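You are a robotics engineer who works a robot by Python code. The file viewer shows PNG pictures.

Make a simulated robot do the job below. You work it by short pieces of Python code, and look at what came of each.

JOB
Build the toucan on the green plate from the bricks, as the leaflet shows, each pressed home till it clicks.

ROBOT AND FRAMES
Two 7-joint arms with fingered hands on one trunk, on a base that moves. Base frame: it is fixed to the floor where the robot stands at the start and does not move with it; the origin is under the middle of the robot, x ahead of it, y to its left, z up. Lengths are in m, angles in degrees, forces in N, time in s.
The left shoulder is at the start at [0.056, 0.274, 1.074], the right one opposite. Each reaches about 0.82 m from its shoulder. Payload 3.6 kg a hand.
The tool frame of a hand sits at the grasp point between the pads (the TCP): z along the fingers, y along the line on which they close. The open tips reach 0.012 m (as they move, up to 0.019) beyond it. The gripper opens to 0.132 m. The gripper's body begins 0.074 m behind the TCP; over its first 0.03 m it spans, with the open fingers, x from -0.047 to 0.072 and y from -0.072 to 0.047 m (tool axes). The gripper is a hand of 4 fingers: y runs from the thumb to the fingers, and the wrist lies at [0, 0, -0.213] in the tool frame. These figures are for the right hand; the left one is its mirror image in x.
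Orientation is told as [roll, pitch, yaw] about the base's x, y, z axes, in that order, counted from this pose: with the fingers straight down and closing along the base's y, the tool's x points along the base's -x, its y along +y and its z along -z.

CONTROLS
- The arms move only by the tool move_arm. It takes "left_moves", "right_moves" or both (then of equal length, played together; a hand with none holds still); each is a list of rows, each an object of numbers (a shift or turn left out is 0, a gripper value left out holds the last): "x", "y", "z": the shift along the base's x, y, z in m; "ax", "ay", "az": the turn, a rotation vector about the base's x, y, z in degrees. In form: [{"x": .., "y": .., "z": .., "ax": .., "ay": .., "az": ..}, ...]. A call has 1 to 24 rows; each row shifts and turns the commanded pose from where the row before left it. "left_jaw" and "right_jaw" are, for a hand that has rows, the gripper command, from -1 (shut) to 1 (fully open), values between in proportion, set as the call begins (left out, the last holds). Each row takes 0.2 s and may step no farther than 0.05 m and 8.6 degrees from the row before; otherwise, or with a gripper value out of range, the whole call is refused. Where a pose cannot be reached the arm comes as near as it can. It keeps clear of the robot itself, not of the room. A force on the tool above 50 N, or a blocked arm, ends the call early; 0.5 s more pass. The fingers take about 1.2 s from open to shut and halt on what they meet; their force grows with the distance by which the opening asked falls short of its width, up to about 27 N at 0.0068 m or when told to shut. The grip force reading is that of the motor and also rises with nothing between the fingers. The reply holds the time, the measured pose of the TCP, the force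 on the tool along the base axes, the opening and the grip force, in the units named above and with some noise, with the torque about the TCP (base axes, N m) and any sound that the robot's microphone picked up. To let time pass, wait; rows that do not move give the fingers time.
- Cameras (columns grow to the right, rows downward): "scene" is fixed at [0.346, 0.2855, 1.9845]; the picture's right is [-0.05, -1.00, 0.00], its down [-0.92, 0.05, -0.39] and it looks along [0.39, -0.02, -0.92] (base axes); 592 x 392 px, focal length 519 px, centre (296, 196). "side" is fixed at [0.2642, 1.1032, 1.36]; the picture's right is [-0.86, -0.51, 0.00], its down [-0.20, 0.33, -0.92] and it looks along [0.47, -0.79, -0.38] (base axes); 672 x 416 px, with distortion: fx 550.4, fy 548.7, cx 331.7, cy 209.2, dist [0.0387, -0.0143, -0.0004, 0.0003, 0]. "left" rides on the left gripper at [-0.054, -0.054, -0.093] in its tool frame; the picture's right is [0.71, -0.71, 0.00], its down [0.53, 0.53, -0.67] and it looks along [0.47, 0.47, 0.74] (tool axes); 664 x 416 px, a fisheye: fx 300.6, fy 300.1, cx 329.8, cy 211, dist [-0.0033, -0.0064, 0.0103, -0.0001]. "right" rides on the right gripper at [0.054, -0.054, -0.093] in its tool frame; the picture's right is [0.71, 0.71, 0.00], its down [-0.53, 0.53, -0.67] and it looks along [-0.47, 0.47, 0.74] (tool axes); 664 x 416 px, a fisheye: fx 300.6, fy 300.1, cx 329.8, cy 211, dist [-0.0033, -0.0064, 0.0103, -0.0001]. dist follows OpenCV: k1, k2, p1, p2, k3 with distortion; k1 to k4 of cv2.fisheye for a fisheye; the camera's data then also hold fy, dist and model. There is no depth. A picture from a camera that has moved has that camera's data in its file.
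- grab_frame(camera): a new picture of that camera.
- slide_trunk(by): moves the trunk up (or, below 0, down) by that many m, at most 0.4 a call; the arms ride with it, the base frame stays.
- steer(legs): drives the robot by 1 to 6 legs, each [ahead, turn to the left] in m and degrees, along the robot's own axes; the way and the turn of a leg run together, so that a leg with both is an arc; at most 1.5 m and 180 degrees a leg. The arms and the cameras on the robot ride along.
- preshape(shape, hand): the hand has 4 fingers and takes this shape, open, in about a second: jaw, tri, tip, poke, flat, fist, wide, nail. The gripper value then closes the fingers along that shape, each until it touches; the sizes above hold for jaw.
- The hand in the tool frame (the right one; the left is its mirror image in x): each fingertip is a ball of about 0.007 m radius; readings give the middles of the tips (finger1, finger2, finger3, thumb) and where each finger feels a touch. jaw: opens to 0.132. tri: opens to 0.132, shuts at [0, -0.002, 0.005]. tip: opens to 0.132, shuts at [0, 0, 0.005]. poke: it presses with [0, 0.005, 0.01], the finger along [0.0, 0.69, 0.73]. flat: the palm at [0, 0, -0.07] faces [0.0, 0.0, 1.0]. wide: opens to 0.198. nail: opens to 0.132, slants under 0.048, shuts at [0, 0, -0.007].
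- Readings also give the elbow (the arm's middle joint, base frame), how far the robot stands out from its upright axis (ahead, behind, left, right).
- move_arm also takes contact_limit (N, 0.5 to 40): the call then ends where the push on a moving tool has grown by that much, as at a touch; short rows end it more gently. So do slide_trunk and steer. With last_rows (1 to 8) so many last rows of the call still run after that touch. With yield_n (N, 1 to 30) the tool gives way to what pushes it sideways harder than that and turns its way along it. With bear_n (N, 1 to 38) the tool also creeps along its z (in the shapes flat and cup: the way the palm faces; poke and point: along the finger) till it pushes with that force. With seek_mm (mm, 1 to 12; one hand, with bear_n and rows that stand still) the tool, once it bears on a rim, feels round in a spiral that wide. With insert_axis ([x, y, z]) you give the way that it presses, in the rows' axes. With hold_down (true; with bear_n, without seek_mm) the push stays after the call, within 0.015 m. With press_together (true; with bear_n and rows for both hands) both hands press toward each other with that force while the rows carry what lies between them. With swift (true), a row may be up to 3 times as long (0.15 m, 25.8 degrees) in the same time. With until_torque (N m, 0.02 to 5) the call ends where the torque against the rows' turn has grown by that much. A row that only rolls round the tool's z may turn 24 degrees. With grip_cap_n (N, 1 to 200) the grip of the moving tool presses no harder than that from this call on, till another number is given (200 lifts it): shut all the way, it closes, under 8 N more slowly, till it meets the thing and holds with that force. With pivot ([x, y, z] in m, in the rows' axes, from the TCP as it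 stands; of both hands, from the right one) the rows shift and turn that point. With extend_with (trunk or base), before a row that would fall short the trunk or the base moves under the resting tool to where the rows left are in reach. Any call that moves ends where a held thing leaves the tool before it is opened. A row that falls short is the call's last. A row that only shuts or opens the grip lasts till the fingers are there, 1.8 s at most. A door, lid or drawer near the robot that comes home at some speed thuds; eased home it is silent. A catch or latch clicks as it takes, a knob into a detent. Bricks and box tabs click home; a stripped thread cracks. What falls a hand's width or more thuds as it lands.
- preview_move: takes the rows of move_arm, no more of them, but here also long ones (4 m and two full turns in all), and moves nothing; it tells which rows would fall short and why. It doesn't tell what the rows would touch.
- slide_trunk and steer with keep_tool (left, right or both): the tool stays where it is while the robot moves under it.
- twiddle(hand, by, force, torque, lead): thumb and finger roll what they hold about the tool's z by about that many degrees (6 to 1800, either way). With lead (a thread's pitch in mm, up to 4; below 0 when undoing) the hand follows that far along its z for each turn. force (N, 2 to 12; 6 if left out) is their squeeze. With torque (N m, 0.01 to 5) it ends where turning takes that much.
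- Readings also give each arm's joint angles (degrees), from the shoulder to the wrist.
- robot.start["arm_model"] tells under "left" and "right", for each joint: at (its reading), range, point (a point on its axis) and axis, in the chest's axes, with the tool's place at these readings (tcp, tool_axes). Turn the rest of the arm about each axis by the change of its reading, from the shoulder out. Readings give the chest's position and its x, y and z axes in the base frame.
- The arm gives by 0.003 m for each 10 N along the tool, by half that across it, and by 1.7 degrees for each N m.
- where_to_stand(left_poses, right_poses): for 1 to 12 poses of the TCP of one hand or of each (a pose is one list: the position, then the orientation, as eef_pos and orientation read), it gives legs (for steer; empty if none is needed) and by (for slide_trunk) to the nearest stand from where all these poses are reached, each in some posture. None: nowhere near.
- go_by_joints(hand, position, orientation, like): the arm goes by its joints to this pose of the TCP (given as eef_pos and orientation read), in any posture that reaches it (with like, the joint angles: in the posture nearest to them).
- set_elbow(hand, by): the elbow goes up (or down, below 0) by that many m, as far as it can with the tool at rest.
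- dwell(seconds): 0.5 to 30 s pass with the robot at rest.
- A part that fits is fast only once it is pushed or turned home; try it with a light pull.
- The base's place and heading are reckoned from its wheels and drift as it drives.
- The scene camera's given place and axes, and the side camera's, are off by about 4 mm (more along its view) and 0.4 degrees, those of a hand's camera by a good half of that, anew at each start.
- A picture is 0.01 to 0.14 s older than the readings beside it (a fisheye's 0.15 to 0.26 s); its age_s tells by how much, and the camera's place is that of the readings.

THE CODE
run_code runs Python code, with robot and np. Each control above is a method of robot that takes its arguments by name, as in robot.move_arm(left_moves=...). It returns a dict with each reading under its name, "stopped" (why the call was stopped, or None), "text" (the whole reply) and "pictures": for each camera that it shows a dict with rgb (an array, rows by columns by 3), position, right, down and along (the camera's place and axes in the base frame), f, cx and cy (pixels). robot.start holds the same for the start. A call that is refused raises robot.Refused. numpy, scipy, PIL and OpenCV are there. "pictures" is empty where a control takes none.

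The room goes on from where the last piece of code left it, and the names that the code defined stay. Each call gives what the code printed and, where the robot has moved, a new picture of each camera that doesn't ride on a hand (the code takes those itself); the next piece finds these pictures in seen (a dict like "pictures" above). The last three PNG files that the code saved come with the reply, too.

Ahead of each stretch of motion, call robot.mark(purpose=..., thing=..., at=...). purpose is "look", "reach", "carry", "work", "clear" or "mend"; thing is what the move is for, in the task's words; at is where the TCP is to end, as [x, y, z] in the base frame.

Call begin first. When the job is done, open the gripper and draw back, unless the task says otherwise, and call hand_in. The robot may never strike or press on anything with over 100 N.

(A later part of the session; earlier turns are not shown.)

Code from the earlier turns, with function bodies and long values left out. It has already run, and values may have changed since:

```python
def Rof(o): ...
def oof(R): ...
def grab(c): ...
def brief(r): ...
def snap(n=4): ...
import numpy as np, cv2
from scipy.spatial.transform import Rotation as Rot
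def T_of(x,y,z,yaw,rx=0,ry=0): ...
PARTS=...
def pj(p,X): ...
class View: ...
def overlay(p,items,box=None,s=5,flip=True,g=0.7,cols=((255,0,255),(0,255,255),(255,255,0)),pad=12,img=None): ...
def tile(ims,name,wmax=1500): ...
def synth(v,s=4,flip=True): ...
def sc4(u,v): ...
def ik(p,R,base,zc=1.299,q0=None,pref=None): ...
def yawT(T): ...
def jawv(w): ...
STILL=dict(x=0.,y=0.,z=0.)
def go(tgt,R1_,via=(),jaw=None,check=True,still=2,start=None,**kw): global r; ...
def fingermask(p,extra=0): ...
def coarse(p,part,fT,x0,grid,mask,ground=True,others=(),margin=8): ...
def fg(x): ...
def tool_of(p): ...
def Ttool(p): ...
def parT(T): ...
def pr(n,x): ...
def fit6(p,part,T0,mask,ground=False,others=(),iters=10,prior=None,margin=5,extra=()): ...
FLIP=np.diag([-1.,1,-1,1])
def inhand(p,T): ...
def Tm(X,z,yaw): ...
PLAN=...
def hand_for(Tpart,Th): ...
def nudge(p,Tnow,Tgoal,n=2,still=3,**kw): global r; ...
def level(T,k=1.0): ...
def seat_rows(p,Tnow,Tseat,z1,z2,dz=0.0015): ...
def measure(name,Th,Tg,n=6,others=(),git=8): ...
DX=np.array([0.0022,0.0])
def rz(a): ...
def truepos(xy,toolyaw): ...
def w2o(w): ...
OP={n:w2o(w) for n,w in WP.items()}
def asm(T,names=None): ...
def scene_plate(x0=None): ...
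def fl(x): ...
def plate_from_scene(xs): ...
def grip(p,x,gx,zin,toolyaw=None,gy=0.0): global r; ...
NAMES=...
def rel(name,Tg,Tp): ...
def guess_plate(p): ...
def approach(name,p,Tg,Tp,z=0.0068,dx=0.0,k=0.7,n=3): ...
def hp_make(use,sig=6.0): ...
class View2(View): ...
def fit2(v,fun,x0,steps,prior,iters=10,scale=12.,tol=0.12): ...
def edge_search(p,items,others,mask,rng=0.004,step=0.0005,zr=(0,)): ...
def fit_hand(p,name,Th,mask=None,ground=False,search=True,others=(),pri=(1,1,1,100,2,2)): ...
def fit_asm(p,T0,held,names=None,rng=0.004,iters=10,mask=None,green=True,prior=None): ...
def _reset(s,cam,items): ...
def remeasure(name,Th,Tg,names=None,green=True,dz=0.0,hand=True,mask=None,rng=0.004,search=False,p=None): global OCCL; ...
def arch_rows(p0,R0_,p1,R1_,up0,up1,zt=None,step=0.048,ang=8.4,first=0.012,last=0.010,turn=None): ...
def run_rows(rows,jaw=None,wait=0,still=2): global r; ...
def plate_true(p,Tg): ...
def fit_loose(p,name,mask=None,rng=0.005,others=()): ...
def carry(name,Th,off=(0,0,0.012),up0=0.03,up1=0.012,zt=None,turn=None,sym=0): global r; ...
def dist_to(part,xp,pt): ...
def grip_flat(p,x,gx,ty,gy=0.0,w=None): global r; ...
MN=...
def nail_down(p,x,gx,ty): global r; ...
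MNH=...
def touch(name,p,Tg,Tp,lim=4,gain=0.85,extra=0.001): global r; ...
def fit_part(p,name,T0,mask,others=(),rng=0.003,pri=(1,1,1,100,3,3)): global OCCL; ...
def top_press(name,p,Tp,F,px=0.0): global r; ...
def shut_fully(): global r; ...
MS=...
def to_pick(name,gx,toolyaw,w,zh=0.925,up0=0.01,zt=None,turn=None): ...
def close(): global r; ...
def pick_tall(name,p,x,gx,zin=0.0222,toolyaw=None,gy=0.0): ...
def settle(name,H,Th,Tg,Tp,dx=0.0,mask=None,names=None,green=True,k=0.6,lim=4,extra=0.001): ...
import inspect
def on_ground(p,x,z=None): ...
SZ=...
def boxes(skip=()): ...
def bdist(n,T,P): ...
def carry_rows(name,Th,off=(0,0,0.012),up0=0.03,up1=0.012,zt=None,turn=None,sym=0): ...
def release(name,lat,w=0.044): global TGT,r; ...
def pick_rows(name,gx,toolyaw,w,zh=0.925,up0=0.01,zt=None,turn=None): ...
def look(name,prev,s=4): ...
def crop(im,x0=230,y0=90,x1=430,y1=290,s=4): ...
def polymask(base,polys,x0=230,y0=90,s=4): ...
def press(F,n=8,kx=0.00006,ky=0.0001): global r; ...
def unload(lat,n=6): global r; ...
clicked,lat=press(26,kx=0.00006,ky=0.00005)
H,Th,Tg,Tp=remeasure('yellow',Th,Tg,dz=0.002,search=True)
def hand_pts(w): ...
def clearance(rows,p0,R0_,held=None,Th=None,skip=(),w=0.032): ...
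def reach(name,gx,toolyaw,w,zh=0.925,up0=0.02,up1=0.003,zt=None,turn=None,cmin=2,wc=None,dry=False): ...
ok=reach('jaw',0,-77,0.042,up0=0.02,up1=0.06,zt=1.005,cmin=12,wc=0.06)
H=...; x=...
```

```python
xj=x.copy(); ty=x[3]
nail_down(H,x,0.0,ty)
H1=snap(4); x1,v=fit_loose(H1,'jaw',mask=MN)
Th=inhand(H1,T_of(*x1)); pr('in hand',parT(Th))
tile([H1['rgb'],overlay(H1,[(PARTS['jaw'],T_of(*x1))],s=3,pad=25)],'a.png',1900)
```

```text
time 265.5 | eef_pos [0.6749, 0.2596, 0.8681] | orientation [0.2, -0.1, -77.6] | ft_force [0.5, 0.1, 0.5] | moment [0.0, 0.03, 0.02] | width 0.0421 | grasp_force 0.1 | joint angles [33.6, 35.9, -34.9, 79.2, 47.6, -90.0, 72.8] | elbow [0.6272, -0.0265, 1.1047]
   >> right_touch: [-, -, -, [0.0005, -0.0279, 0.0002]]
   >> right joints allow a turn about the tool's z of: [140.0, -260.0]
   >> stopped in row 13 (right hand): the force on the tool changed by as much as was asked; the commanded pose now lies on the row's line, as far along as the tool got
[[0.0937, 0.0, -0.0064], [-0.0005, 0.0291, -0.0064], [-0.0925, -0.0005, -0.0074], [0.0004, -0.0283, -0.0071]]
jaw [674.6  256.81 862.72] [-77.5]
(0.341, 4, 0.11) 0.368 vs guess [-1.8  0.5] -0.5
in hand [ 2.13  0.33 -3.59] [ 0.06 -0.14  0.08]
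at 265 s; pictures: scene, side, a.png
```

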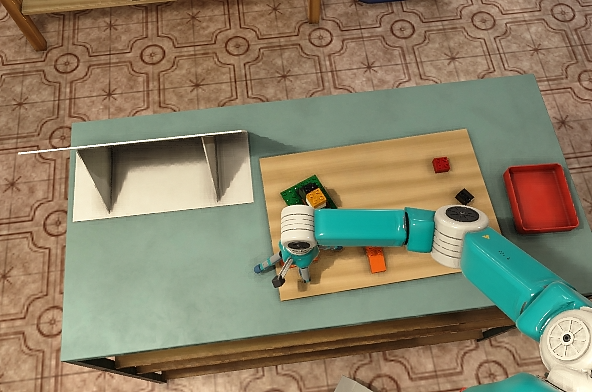

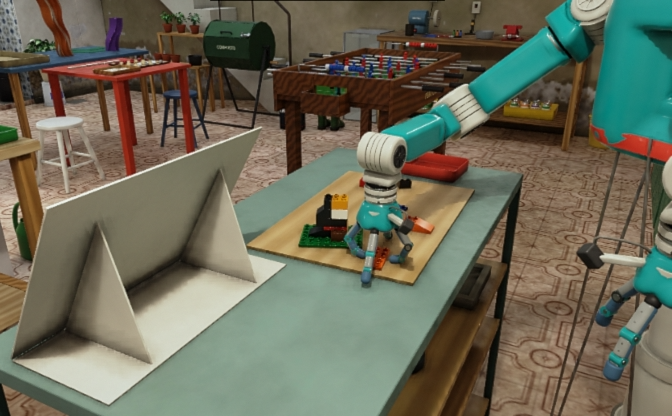

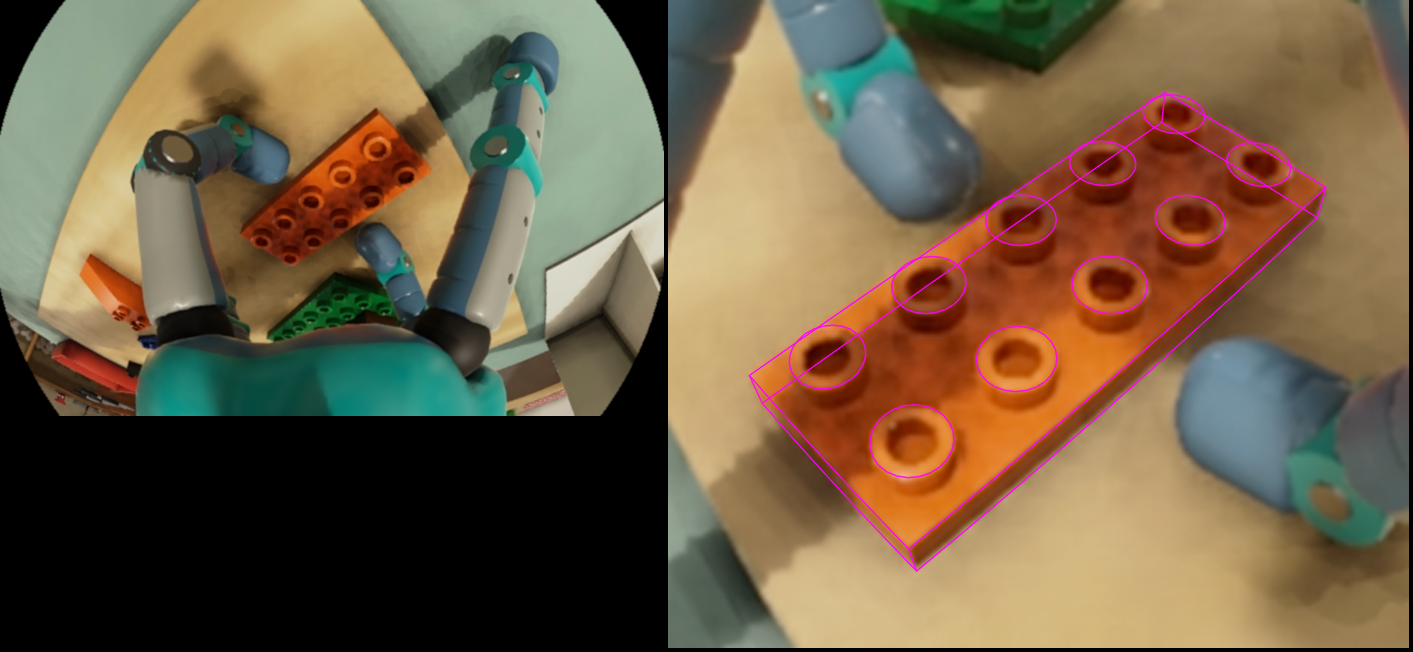

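```python
r=robot.move_arm(right_moves=[STILL]*8,right_jaw=-1,grip_cap_n=5,bear_n=3); brief(r); print(r['right_fingertips'])
if 0.02<r['right_width']<0.036 and r['right_grasp_force']>3:
    robot.mark(purpose='carry',thing=NAMES['jaw'],at=[0.777,0.21,0.963])
    r=robot.move_arm(right_moves=[dict(z=0.004),dict(z=0.007),dict(z=0.008),dict(z=0.008)]); brief(r); print(r['right_fingertips'])
    Hg=snap(6); Th,v=fit_hand(Hg,'jaw',T_of(0.0022,0.0003,-0.007,0),mask=MNH,ground=False)
    tile([Hg['rgb'],synth(v,2),overlay(Hg,[(PARTS['jaw'],Ttool(Hg)@FLIP@Th)],s=3,pad=25)],'a.png',1900)
```

```text
time 268.6 | eef_pos [0.6745, 0.2596, 0.87] | orientation [0.3, -0.6, -77.5] | ft_force [-0.3, -1.8, 4.2] | moment [-0.23, -0.05, -0.04] | width 0.0276 | grasp_force 4.9 | joint angles [34.0, 35.9, -35.0, 79.0, 47.5, -90.5, 72.9] | elbow [0.6253, -0.0254, 1.1042]
   >> right_mean force: [0.55, -1.15, 4.2]
   >> right_touch: [-, [0.0006, 0.0149, -0.0026], [-0.0876, -0.0001, 0.0032], [0.0001, -0.0157, -0.0046]]
   >> right joints allow a turn about the tool's z of: [140.0, -260.0]
[[0.0804, 0.0002, 0.0008], [-0.0012, 0.0194, -0.0076], [-0.0884, -0.0001, -0.0019], [-0.0002, -0.0214, -0.0072]]
time 269.8 | eef_pos [0.6747, 0.2604, 0.8952] | orientation [0.0, 0.2, -77.7] | ft_force [0.6, 0.5, -0.4] | moment [-0.02, -0.01, 0.04] | width 0.0276 | grasp_force 5.3 | joint angles [34.3, 37.5, -33.3, 82.9, 49.2, -93.6, 74.0] | elbow [0.6339, -0.0308, 1.1098]
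   >> right_touch: [-, [0.0, 0.0143, -0.0022], -, [-0.0001, -0.0167, -0.0011]]
   >> right joints allow a turn about the tool's z of: [150.0, -260.0]
[[0.0792, 0.0, 0.0021], [-0.0001, 0.0194, -0.0065], [-0.083, -0.0003, 0.0007], [0.0, -0.0207, -0.0073]]
in hand [ 2.54  0.1  -6.98] [-0.48  0.89  0.12]
   cost (0.396, 4, 0.04) sd [0.08 0.1  0.13 0.11 0.22 0.16]
at 270 s; pictures: scene, side, a.png
```

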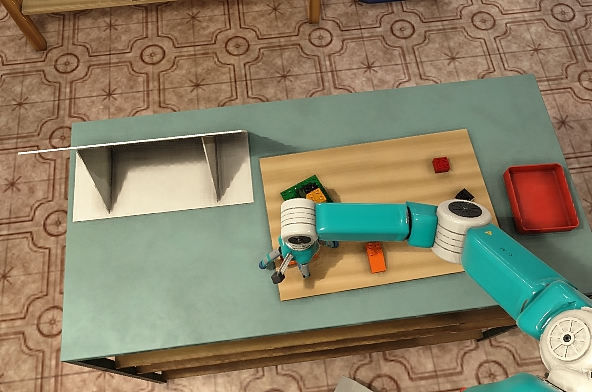

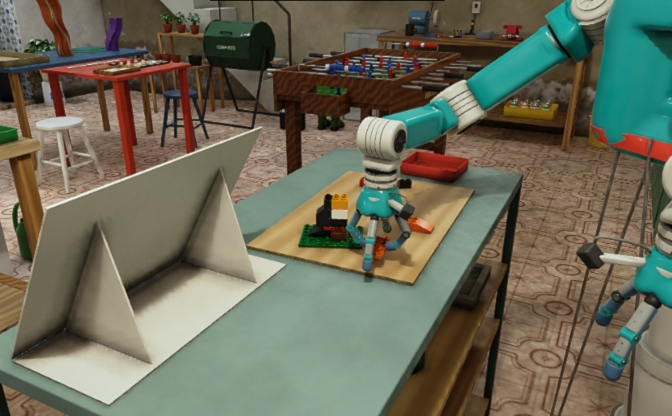

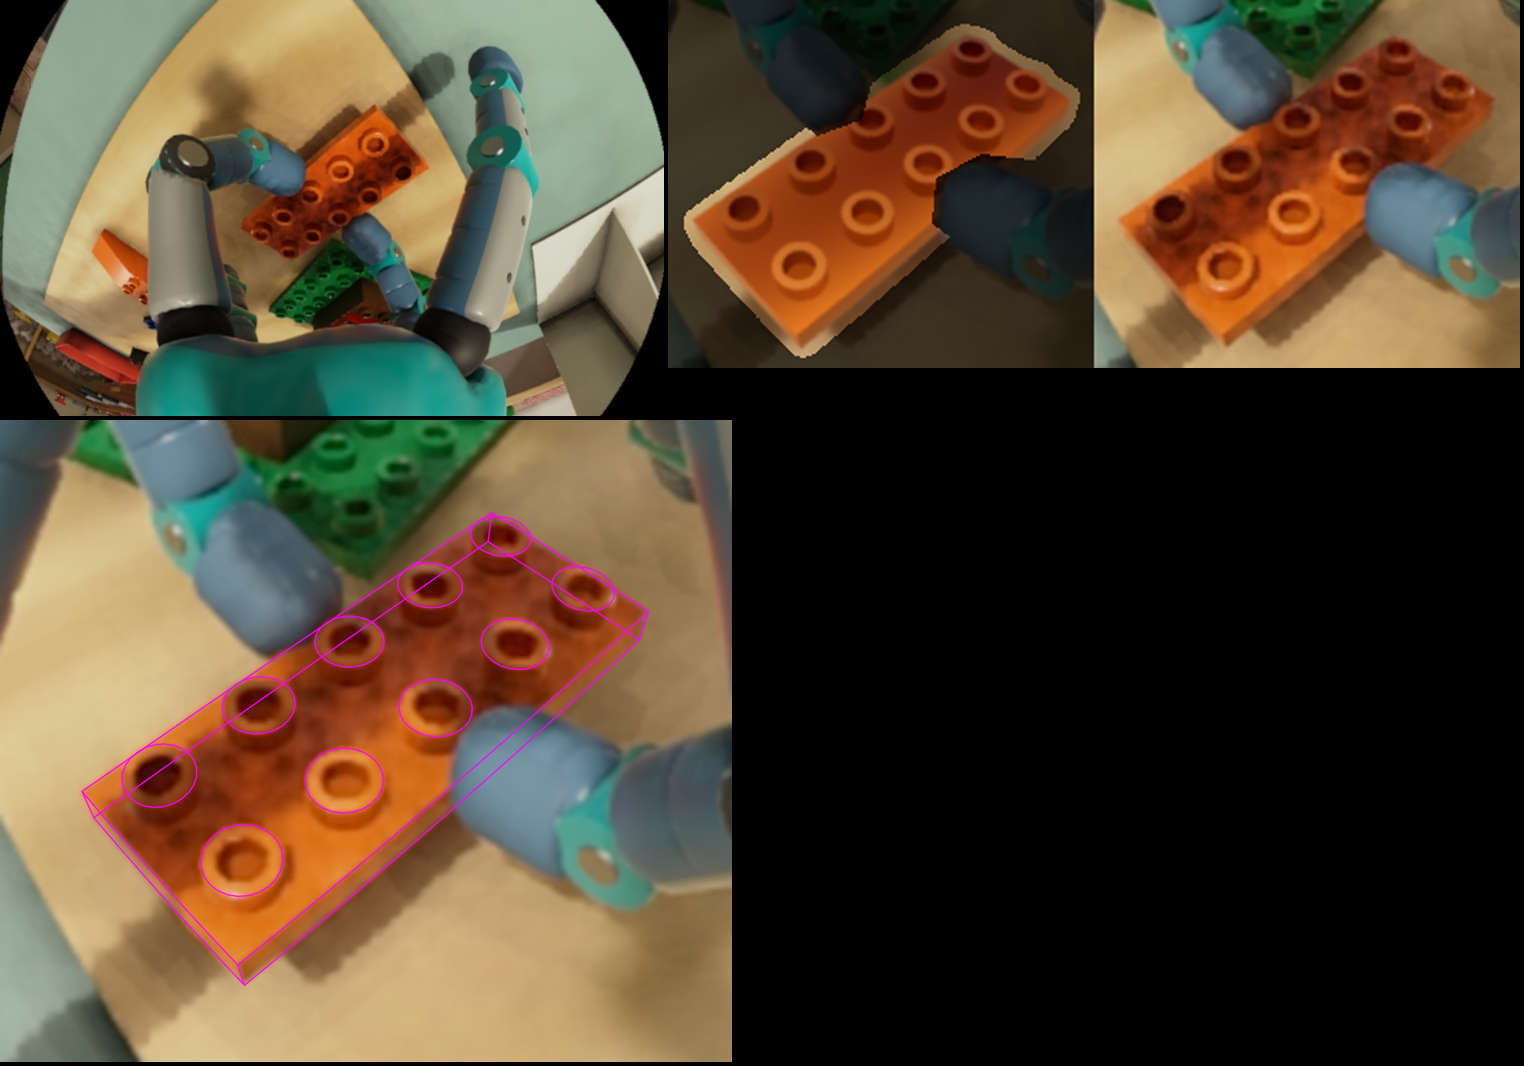

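```python
kw=dict(off=(0,0,0.0125),up0=0.085,up1=0.008,zt=0.995)
c=carry_rows('jaw',Th,**kw)
if c>4:
    ok=carry('jaw',Th,**kw)
    H=snap(6); H,Th,Tg,Tp=remeasure('jaw',Th,guess_plate(H),p=H,mask=MNH)
    tile([H['rgb'],overlay(H,[(PARTS['green'],Tg),(PARTS['yellow'],Tg@PLAN['yellow']),(PARTS['jaw'],Tp)],s=3,pad=10)],'a.png',1900)
```

```text
to [0.7771 0.21   0.9729] 26.06114976835583
near: {('hand', 'white'): (19.4, 15, 10), ('hand', 'neck'): (17.2, 11, 14), ('hand', 'yellow'): (1.8, 15, 10), ('held', 'yellow'): (8.8, 15), ('held', 'neck'): (8.8, 15)} of 16
at 270 s; pictures: none, as the robot has not moved
```

```python
ok=carry('jaw',Th,**kw)
H=snap(6); H,Th,Tg,Tp=remeasure('jaw',Th,guess_plate(H),p=H,mask=MNH)
tile([H['rgb'],overlay(H,[(PARTS['green'],Tg),(PARTS['yellow'],Tg@PLAN['yellow']),(PARTS['jaw'],Tp)],s=3,pad=10)],'a.png',1900)
```

```text
to [0.7771 0.21   0.9729] 26.06114976835583
19 rows
time 273.7 | eef_pos [0.7754, 0.2098, 0.9737] | orientation [0.1, -0.1, 25.8] | ft_force [-0.1, 1.4, 0.5] | moment [-0.01, 0.0, -0.01] | width 0.0276 | grasp_force 5.1 | joint angles [41.7, 56.5, -38.0, 80.4, 67.9, -90.7, -37.3] | elbow [0.6889, -0.0664, 1.1938]
   >> right_mean force: [0.28, 0.46, -0.02]
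   >> right_touch: [-, [0.0004, 0.0142, -0.0018], -, [-0.0006, -0.0157, -0.0008]]
   >> right joints allow a turn about the tool's z of: [230.0, -130.0]
plate [800.46 220.54 864.74] [-154.5     0.33   -0.21]
   search [-0.5 -0.5  0.8] 0.339 cost (0.256, 4, 0.02) sd [0.07 0.08 0.14 0.07 0.08 0.07]
in hand [ 2.26 -0.16 -6.71] [-0.36  0.42  0.67]
   cost (0.535, 5, 0.05) sd [0.05 0.06 0.09 0.07 0.16 0.11]
REL to seat (part axes) [-0.33  0.87 13.13] [-0.06  0.89  0.22]
at 274 s; pictures: scene, side, a.png
```

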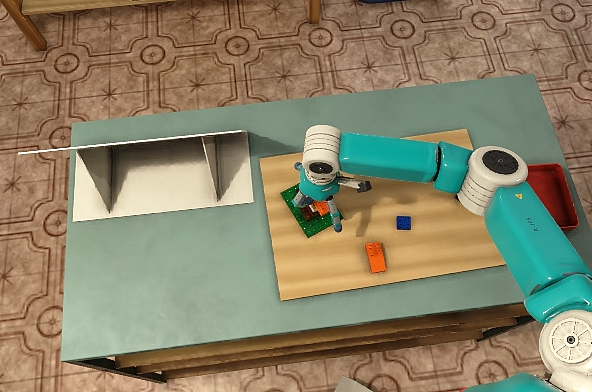

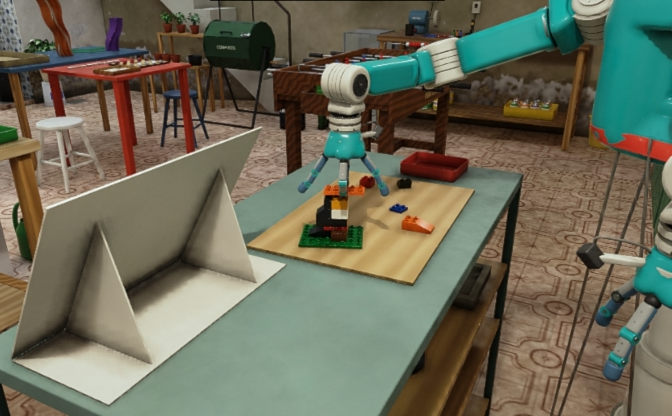

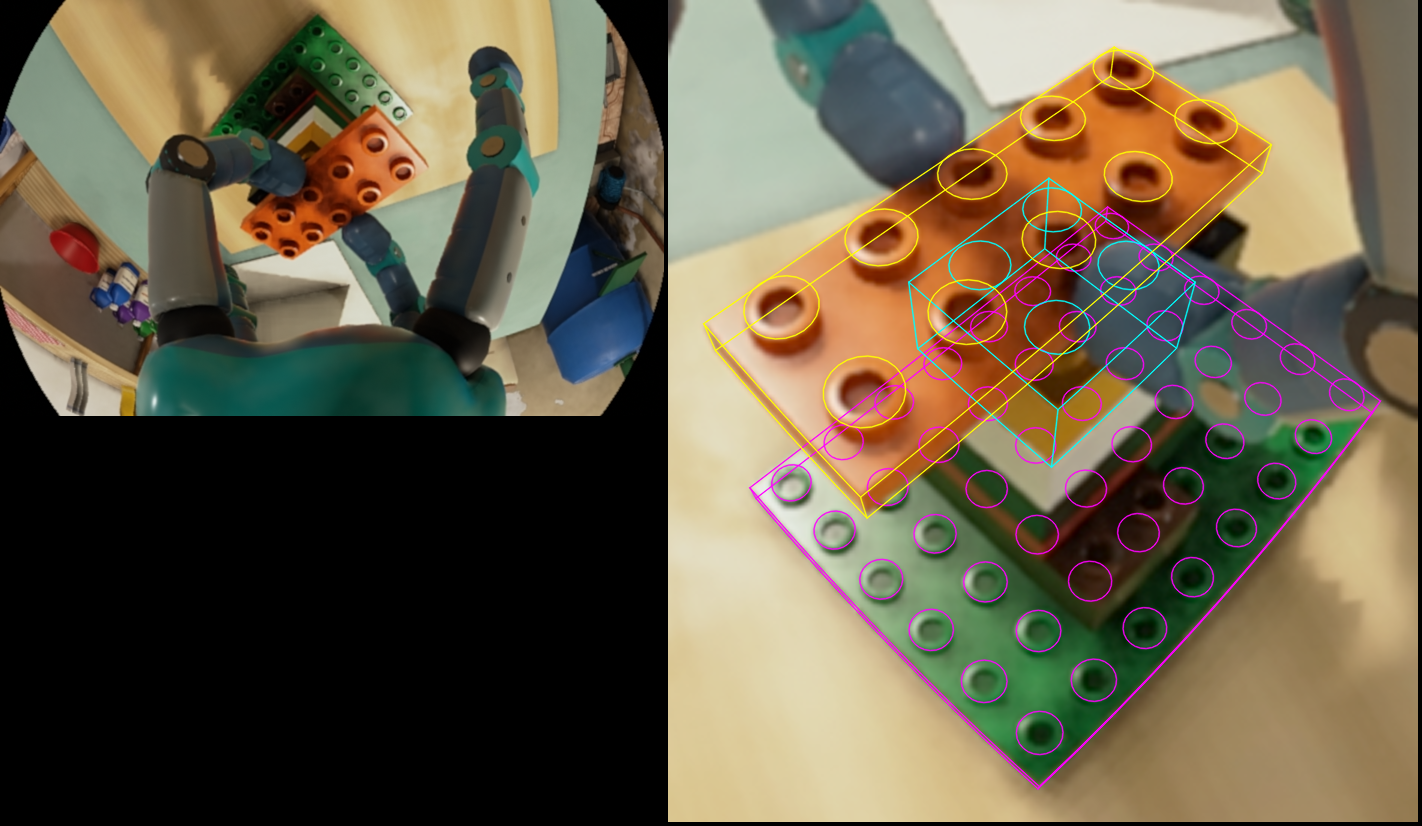

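```python
approach('jaw',H,Tg,Tp,z=0.0072,dx=-0.0003,k=0.5)
H,Th,Tg,Tp=remeasure('jaw',Th,Tg,mask=MNH)
x=parT(np.linalg.inv(Tg@PLAN['jaw'])@Tp)
if np.hypot(x[0],x[1])<0.003 and abs(x[3])<2:
    touch('jaw',H,Tg,Tp,lim=3,extra=0.002)
    H,Th,Tg,Tp=remeasure('jaw',Th,Tg,mask=MNH,dz=0.0006,search=True)
look('jaw',['yellow','neck'],s=3)
```

```text
shift [ 0.91 -0.52 -5.93] turn [-0.35 -0.29  0.07]
time 275.2 | eef_pos [0.7761, 0.21, 0.9682] | orientation [-0.2, -0.6, 25.7] | ft_force [0.5, -0.2, 0.4] | moment [0.02, 0.01, 0.02] | width 0.0262 | grasp_force 4.9 | joint angles [41.4, 56.1, -38.4, 80.1, 67.1, -90.0, -37.3] | elbow [0.6912, -0.0695, 1.1915]
   >> right_mean force: [0.24, -0.15, 0.15]
   >> right_touch: [-, [0.0003, 0.0159, -0.0009], -, [0.0, -0.0159, -0.0011]]
   >> right joints allow a turn about the tool's z of: [230.0, -130.0]
plate [799.11 221.02 863.93] [-154.41    0.4    -0.12]
   search [-1.   0.5 -0.8] 0.352 cost (0.256, 8, 0.07) sd [0.07 0.08 0.14 0.07 0.08 0.08]
in hand [ 2.34  0.48 -7.23] [-0.46 -1.73  0.55]
   cost (0.559, 6, 0.05) sd [0.05 0.06 0.08 0.07 0.15 0.1 ]
REL to seat (part axes) [0.71 0.89 6.34] [-0.27 -1.52 -0.11]
correction [-0.21 -0.96 -0.53] 0.27
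time 277.3 | eef_pos [0.7768, 0.208, 0.9644] | orientation [-0.1, -0.5, 26.1] | ft_force [-0.7, 0.6, 0.2] | moment [0.02, 0.02, 0.0] | width 0.0267 | grasp_force 4.7 | joint angles [41.0, 56.1, -38.5, 79.9, 67.0, -89.6, -38.1] | elbow [0.6878, -0.068, 1.1869]
   >> right_touch: [-, [-0.0011, 0.0158, -0.0009], -, [0.0003, -0.0165, -0.0006]]
   >> right joints allow a turn about the tool's z of: [240.0, -130.0]
   >> stopped in row 8 (right hand): the force on the tool changed by as much as was asked; the commanded pose now lies on the row's line, as far along as the tool got
plate [801.13 219.56 864.37] [-154.27    0.43   -0.13]
   search [ 2.5 -1.  -0.8] 0.344 cost (0.301, 8, 0.11) sd [0.08 0.08 0.14 0.07 0.08 0.08]
in hand [ 2.56  0.11 -6.91] [-0.45 -1.24 -2.99]
   cost (0.653, 6, 0.12) sd [0.04 0.05 0.07 0.07 0.16 0.1 ]
REL to seat (part axes) [ 0.06 -0.09  2.2 ] [ 0.04 -1.09 -3.6 ]
at 277 s; pictures: scene, side, a.png
```

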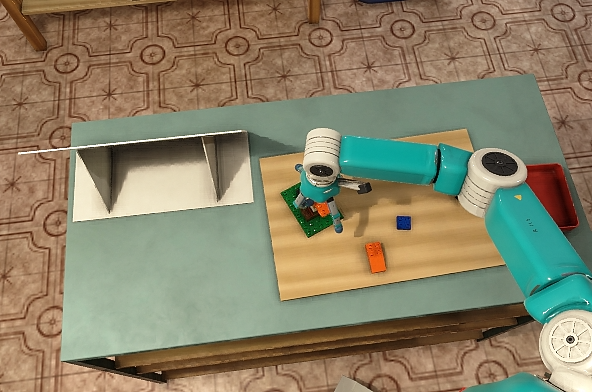

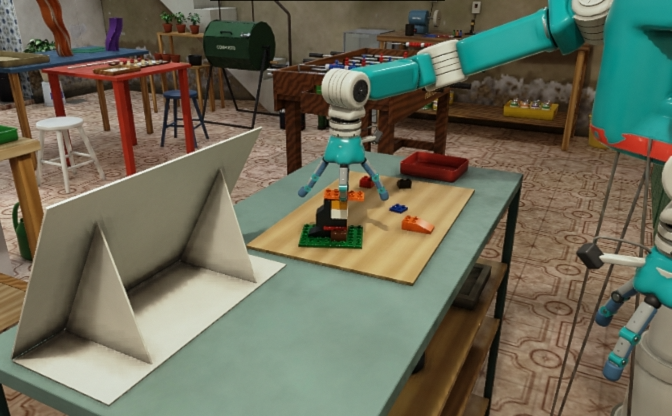

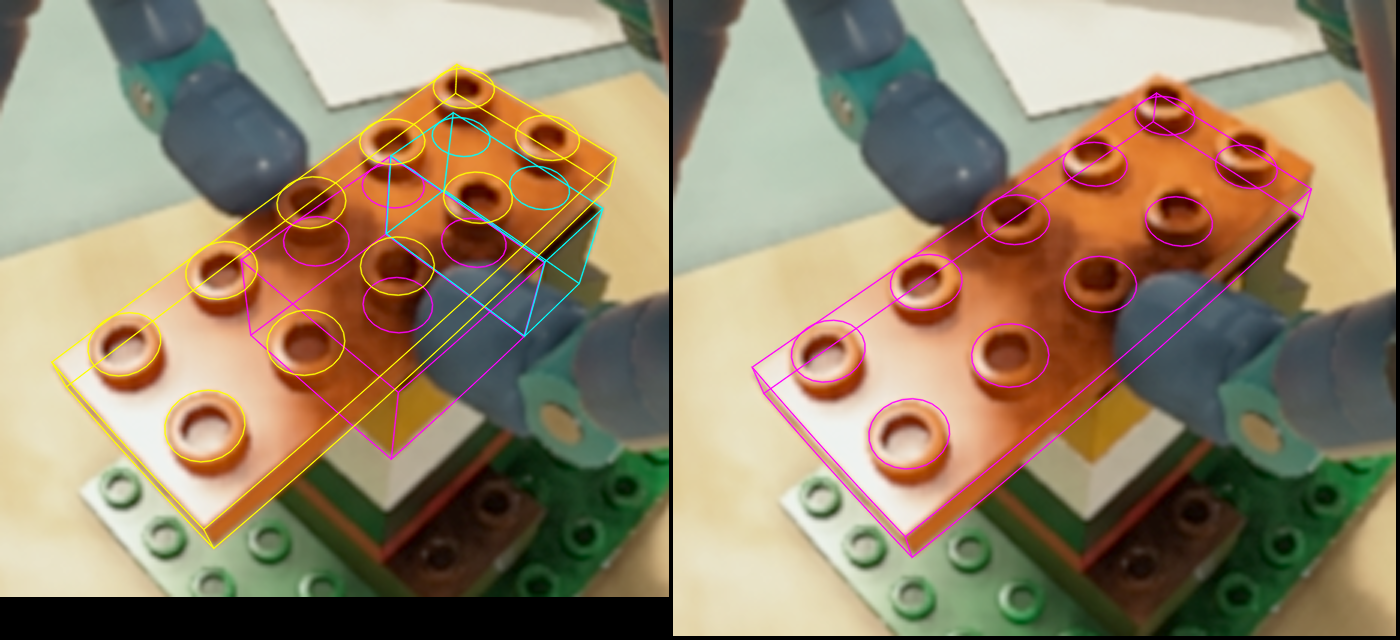

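```python
Tp_last=Tp.copy(); TGT=plate_true(H,Tg); print(parT(TGT))
robot.mark(purpose='reach',thing=NAMES['jaw'],at=[0.7912,0.2150,0.981])
r=robot.move_arm(right_moves=[STILL]*3,right_jaw=jawv(0.042)); brief(r); print(r['right_fingertips'])
H1=snap(4); tile([H1['rgb']],'b.png',1900)
if r['right_width']>0.037:
    d=rz(25.7)@[0.016,0]
    r=robot.move_arm(right_moves=[dict(z=0.005),dict(z=0.009),dict(z=0.008,x=d[0]*0.3,y=d[1]*0.3),dict(z=0.006,x=d[0]*0.45,y=d[1]*0.45),dict(z=0.003,x=d[0]*0.25,y=d[1]*0.25)],right_jaw=jawv(0.046),grip_cap_n=200); brief(r)
    H=snap(6)
    Tg,vg=fit_asm(H,Tg,[(PARTS['jaw'],Tp)],mask=MN)
    tile([H['rgb'],overlay(H,[(PARTS['jaw'],Tg@PLAN['jaw']@T_of(0,0,0.003,0))],s=3,pad=20)],'a.png',1900)
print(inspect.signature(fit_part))
```

```text
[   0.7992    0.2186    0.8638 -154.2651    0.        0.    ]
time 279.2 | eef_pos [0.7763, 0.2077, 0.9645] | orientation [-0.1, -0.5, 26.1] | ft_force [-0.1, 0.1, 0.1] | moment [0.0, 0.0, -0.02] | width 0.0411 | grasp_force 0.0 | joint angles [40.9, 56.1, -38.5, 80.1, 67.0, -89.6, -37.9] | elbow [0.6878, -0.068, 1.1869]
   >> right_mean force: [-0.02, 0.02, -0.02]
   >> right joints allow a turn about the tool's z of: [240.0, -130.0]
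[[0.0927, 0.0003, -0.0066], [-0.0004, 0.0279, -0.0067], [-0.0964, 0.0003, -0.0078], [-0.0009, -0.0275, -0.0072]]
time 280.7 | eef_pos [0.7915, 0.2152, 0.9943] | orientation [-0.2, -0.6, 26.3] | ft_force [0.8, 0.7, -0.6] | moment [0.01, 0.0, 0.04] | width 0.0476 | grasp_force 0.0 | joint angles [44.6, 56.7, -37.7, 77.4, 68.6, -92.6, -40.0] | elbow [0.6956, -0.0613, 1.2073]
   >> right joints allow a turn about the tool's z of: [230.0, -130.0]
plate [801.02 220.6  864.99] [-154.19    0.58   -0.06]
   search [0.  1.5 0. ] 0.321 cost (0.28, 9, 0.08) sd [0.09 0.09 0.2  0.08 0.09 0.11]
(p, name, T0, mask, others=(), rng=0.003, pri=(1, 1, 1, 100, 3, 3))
at 281 s; pictures: scene, side, b.png, a.png
```

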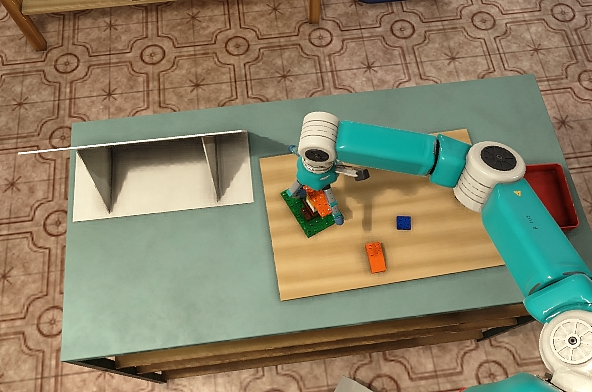

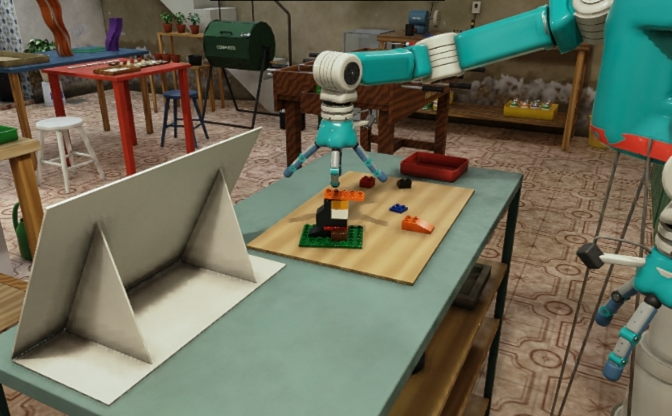

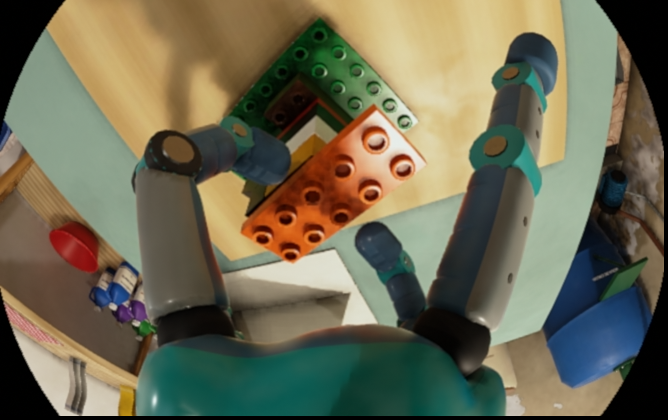

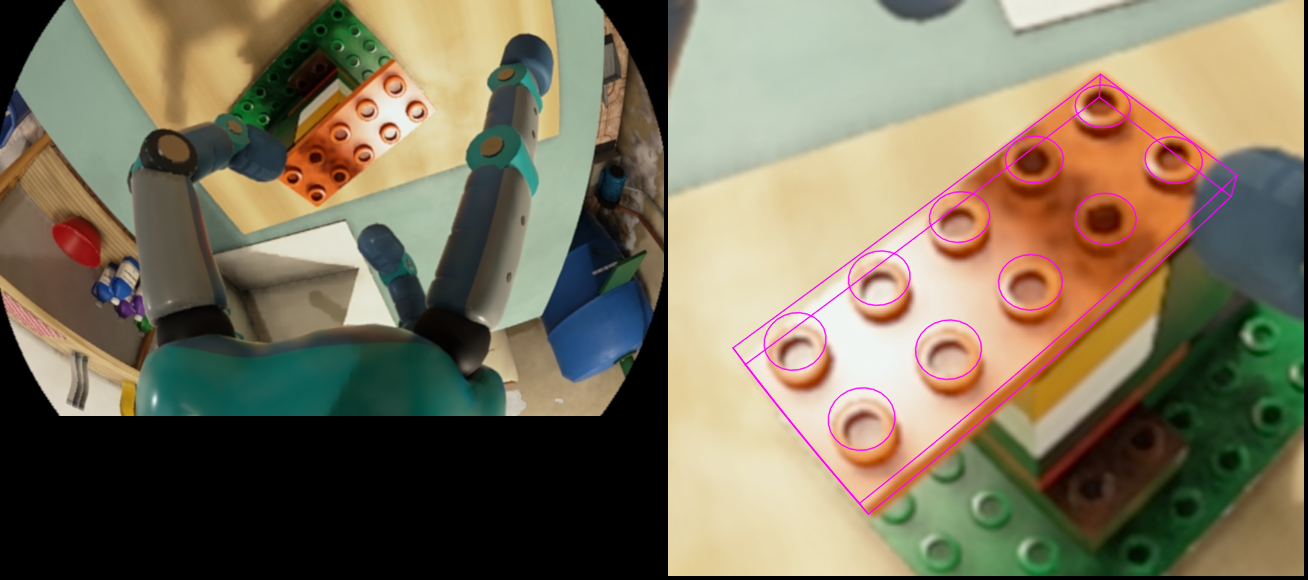

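```python
res=fit_part(H,'jaw',Tg@PLAN['jaw']@T_of(0,0,0.0022,0,0,-3.6),MN,others=asm(Tg)[1:])
Tp=res[0]; rel('jaw',Tg,Tp)
r=robot.preshape(shape='tip',hand='right'); brief(r)
ok=shut_fully()
H2=snap(6)
print(tool_of(H2)[0], tool_of(H)[0])
tile([H2['rgb'],overlay(H,[(PARTS['jaw'],Tp)],s=3,pad=20)],'a.png',1900)
```

```text
jaw cost (0.705, 6, 0.06)
REL to seat (part axes) [-0.19 -0.47  2.87] [ 0.3  -0.56 -2.93]
time 281.6 | eef_pos [0.7911, 0.2149, 0.9942] | orientation [-0.2, -0.5, 26.3] | ft_force [0.1, -0.1, 0.7] | moment [-0.03, 0.07, 0.02] | width 0.127 | grasp_force 0.1 | joint angles [44.5, 56.8, -37.6, 77.6, 68.6, -92.6, -39.9] | elbow [0.6956, -0.0613, 1.2073]
time 286.9 | eef_pos [0.7911, 0.215, 0.9943] | orientation [-0.2, -0.5, 26.2] | ft_force [-0.3, 0.1, 0.5] | moment [0.03, 0.0, -0.01] | width 0.0 | grasp_force 19.8 | joint angles [44.6, 56.8, -37.6, 77.6, 68.6, -92.6, -39.9] | elbow [0.6956, -0.0613, 1.2073]
   >> right_mean force: [0.05, 0.02, -0.13]
   >> right joints allow a turn about the tool's z of: [230.0, -130.0]
[[0.0933, -0.0005, -0.0063], [-0.0002, 0.004, 0.0065], [-0.0964, 0.0003, -0.0078], [0.0004, -0.0065, 0.0053]]
[0.7905 0.2154 0.9942] [0.7909 0.2157 0.9942]
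at 287 s; pictures: scene, side, a.png
```

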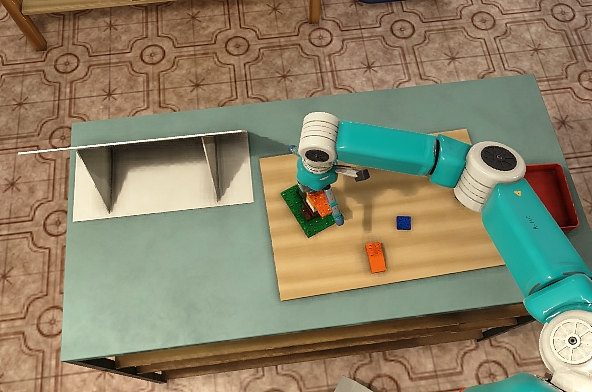

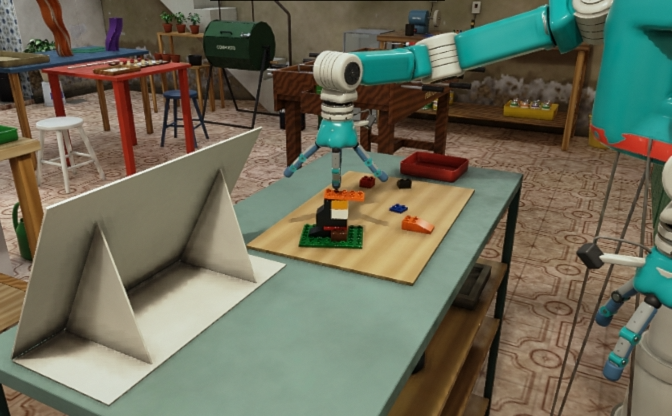

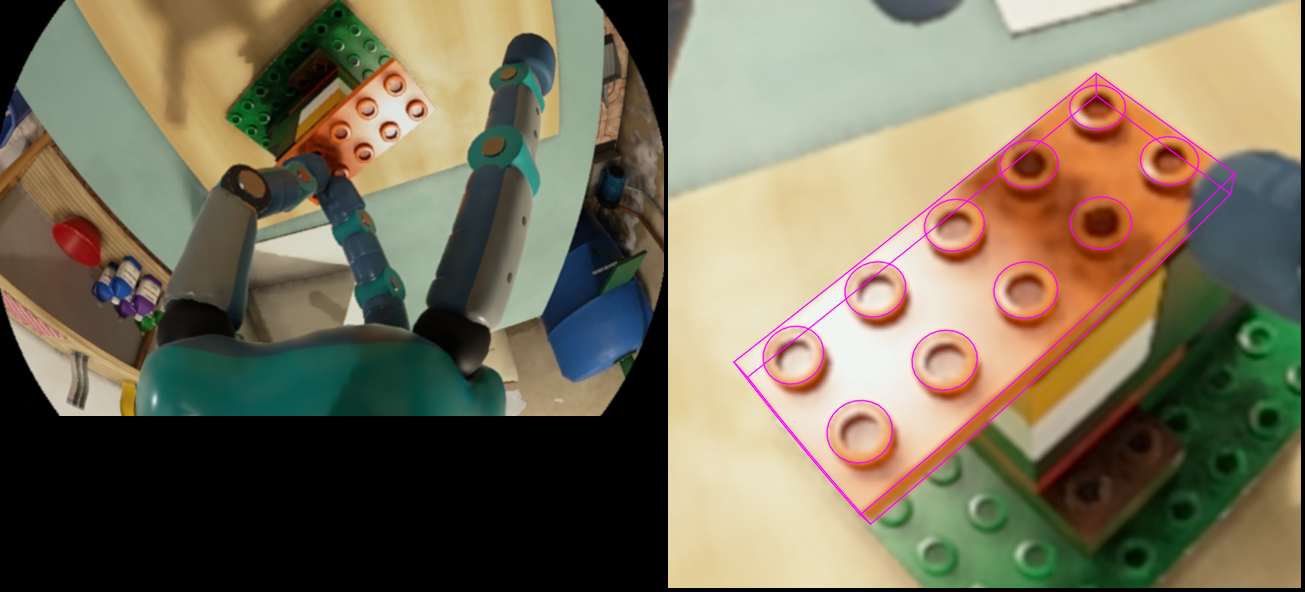

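```python
def press_point(p,Tp,px,top=0.0109):
    q=(np.linalg.inv(Ttool(p)@FLIP)@Tp@np.array([px,0,top,1]))[:3]; print('stud pair in hand',np.round(q*1000,1)); return q
q=press_point(H,Tp,0.0165)
ty=oof(tool_of(H)[1])[2]
ft=np.array(r['right_fingertips']); ym=(ft[1,1]+ft[3,1])/2
d=rz(ty)@(q[:2]-DX-[0,0.0004+ym*0.5]); gap=-q[2]-0.0172; print('shift',d,'gap',gap)
robot.mark(purpose='work',thing=NAMES['jaw'],at=list(map(float,np.array(r['right_eef_pos'])+[d[0],d[1],-gap-0.003])))
rows=[dict(x=d[0],y=d[1],z=-max(gap-0.005,0)),STILL]+[dict(z=-0.0015)]*7
r=robot.move_arm(right_moves=rows,contact_limit=4); brief(r); print(r['right_fingertips'])
H=snap(6); 
Tg,vg=fit_asm(H,Tg,[(PARTS['jaw'],Tp)],mask=MS)
Tp=fit_part(H,'jaw',Tg@PLAN['jaw']@T_of(0,0,0.0028,0,0,-1.5),MS,others=asm(Tg)[1:])[0]; rel('jaw',Tg,Tp); q=press_point(H,Tp,0.016)
tile([H['rgb'],overlay(H,[(PARTS['jaw'],Tp)],s=3,pad=20)],'a.png',1900)
```

```text
stud pair in hand [  2.8   0.8 -25. ]
shift [0.0001 0.0012] gap 0.00781324064753608
time 289.6 | eef_pos [0.7911, 0.2165, 0.9834] | orientation [-0.2, -0.5, 26.2] | ft_force [-0.3, 0.0, 1.8] | moment [0.01, 0.02, 0.02] | width 0.0 | grasp_force 27.5 | joint angles [44.1, 55.9, -38.1, 76.3, 67.8, -91.3, -40.5] | elbow [0.6916, -0.0578, 1.2035]
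   >> right joints allow a turn about the tool's z of: [230.0, -130.0]
   >> stopped in row 9 (right hand): the force on the tool changed by as much as was asked; the commanded pose now lies on the row's line, as far along as the tool got
[[0.0749, -0.0006, 0.0045], [-0.0003, 0.003, 0.0045], [-0.0757, -0.0001, 0.0041], [-0.0002, -0.0042, 0.004]]
plate [799.99 221.08 862.52] [-154.17    0.62   -0.13]
   search [-1.   0.5 -1.5] 0.323 cost (0.263, 7, 0.1) sd [0.07 0.07 0.16 0.07 0.08 0.08]
jaw cost (0.553, 6, 0.07)
REL to seat (part axes) [-0.29 -0.6   3.62] [-0.17 -0.65 -2.25]
stud pair in hand [  1.3  -0.  -14.6]
at 290 s; pictures: scene, side, a.png
```

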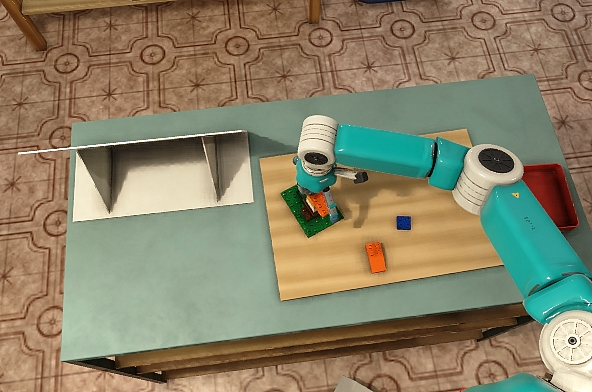

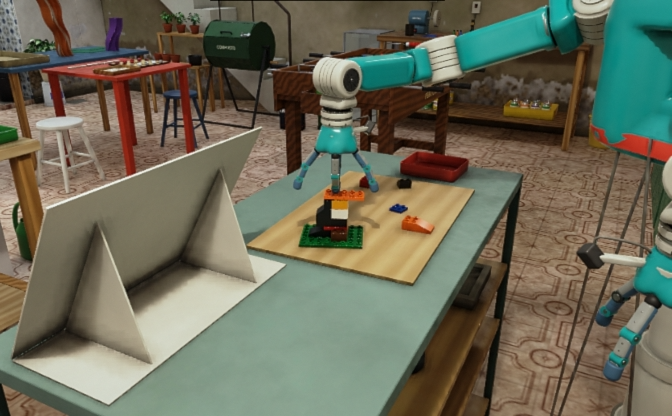

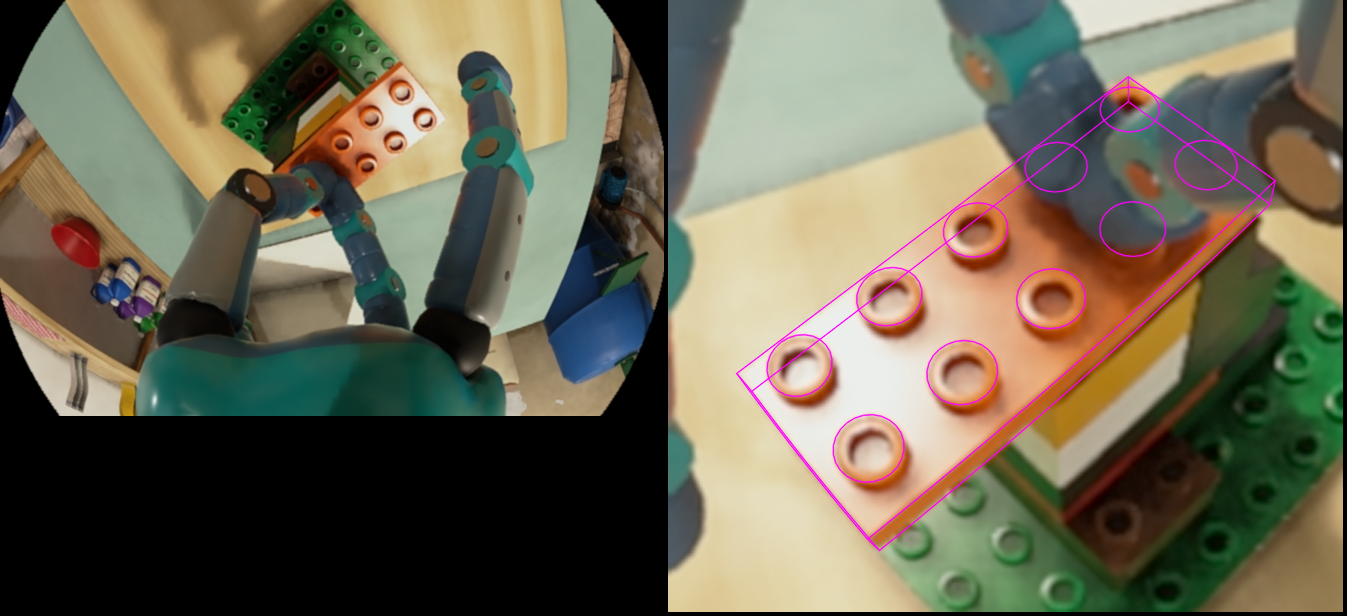

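```python
clicked,lat=press(34,kx=0.00006,ky=0.00008)
H=snap(6); 
Tg,vg=fit_asm(H,Tg,[(PARTS['jaw'],Tp)],mask=MS)
Tp=fit_part(H,'jaw',Tg@PLAN['jaw']@T_of(0,0,0.001,0,0,0),MS,others=asm(Tg)[1:])[0]; rel('jaw',Tg,Tp); q=press_point(H,Tp,0.016)
print(clicked)
tile([overlay(H,[(PARTS['jaw'],Tp)],s=3,pad=20),overlay(H,[(PARTS['jaw'],Tg@PLAN['jaw'])],s=3,pad=20)],'a.png',1900)
```

```text
time 291.4 | eef_pos [0.7911, 0.2154, 0.9787] | orientation [0.1, -1.6, 26.3] | ft_force [3.9, -1.5, 32.7] | moment [-0.02, 0.01, 0.01] | width 0.0 | grasp_force 26.8 | joint angles [43.3, 55.7, -37.9, 76.4, 66.9, -89.9, -40.5] | elbow [0.6885, -0.0581, 1.1996]
   >> right_mean force: [3.14, -1.63, 32.26]
   >> right joints allow a turn about the tool's z of: [280.0, -130.0]
   >> heard: click
[[0.0749, -0.0006, 0.0045], [-0.0003, 0.003, 0.0045], [-0.0757, -0.0001, 0.0041], [0.0, -0.0031, 0.0027]]
plate [799.98 221.44 863.  ] [-154.18    0.75   -0.22]
   search [0.  0.5 0.8] 0.329 cost (0.27, 5, 0.1) sd [0.07 0.07 0.15 0.07 0.07 0.08]
jaw cost (0.522, 4, 0.11)
REL to seat (part axes) [-0.43 -0.37  0.35] [-0.03  0.57 -0.31]
stud pair in hand [  1.6   0.7 -14.4]
True
at 291 s; pictures: scene, side, a.png
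```

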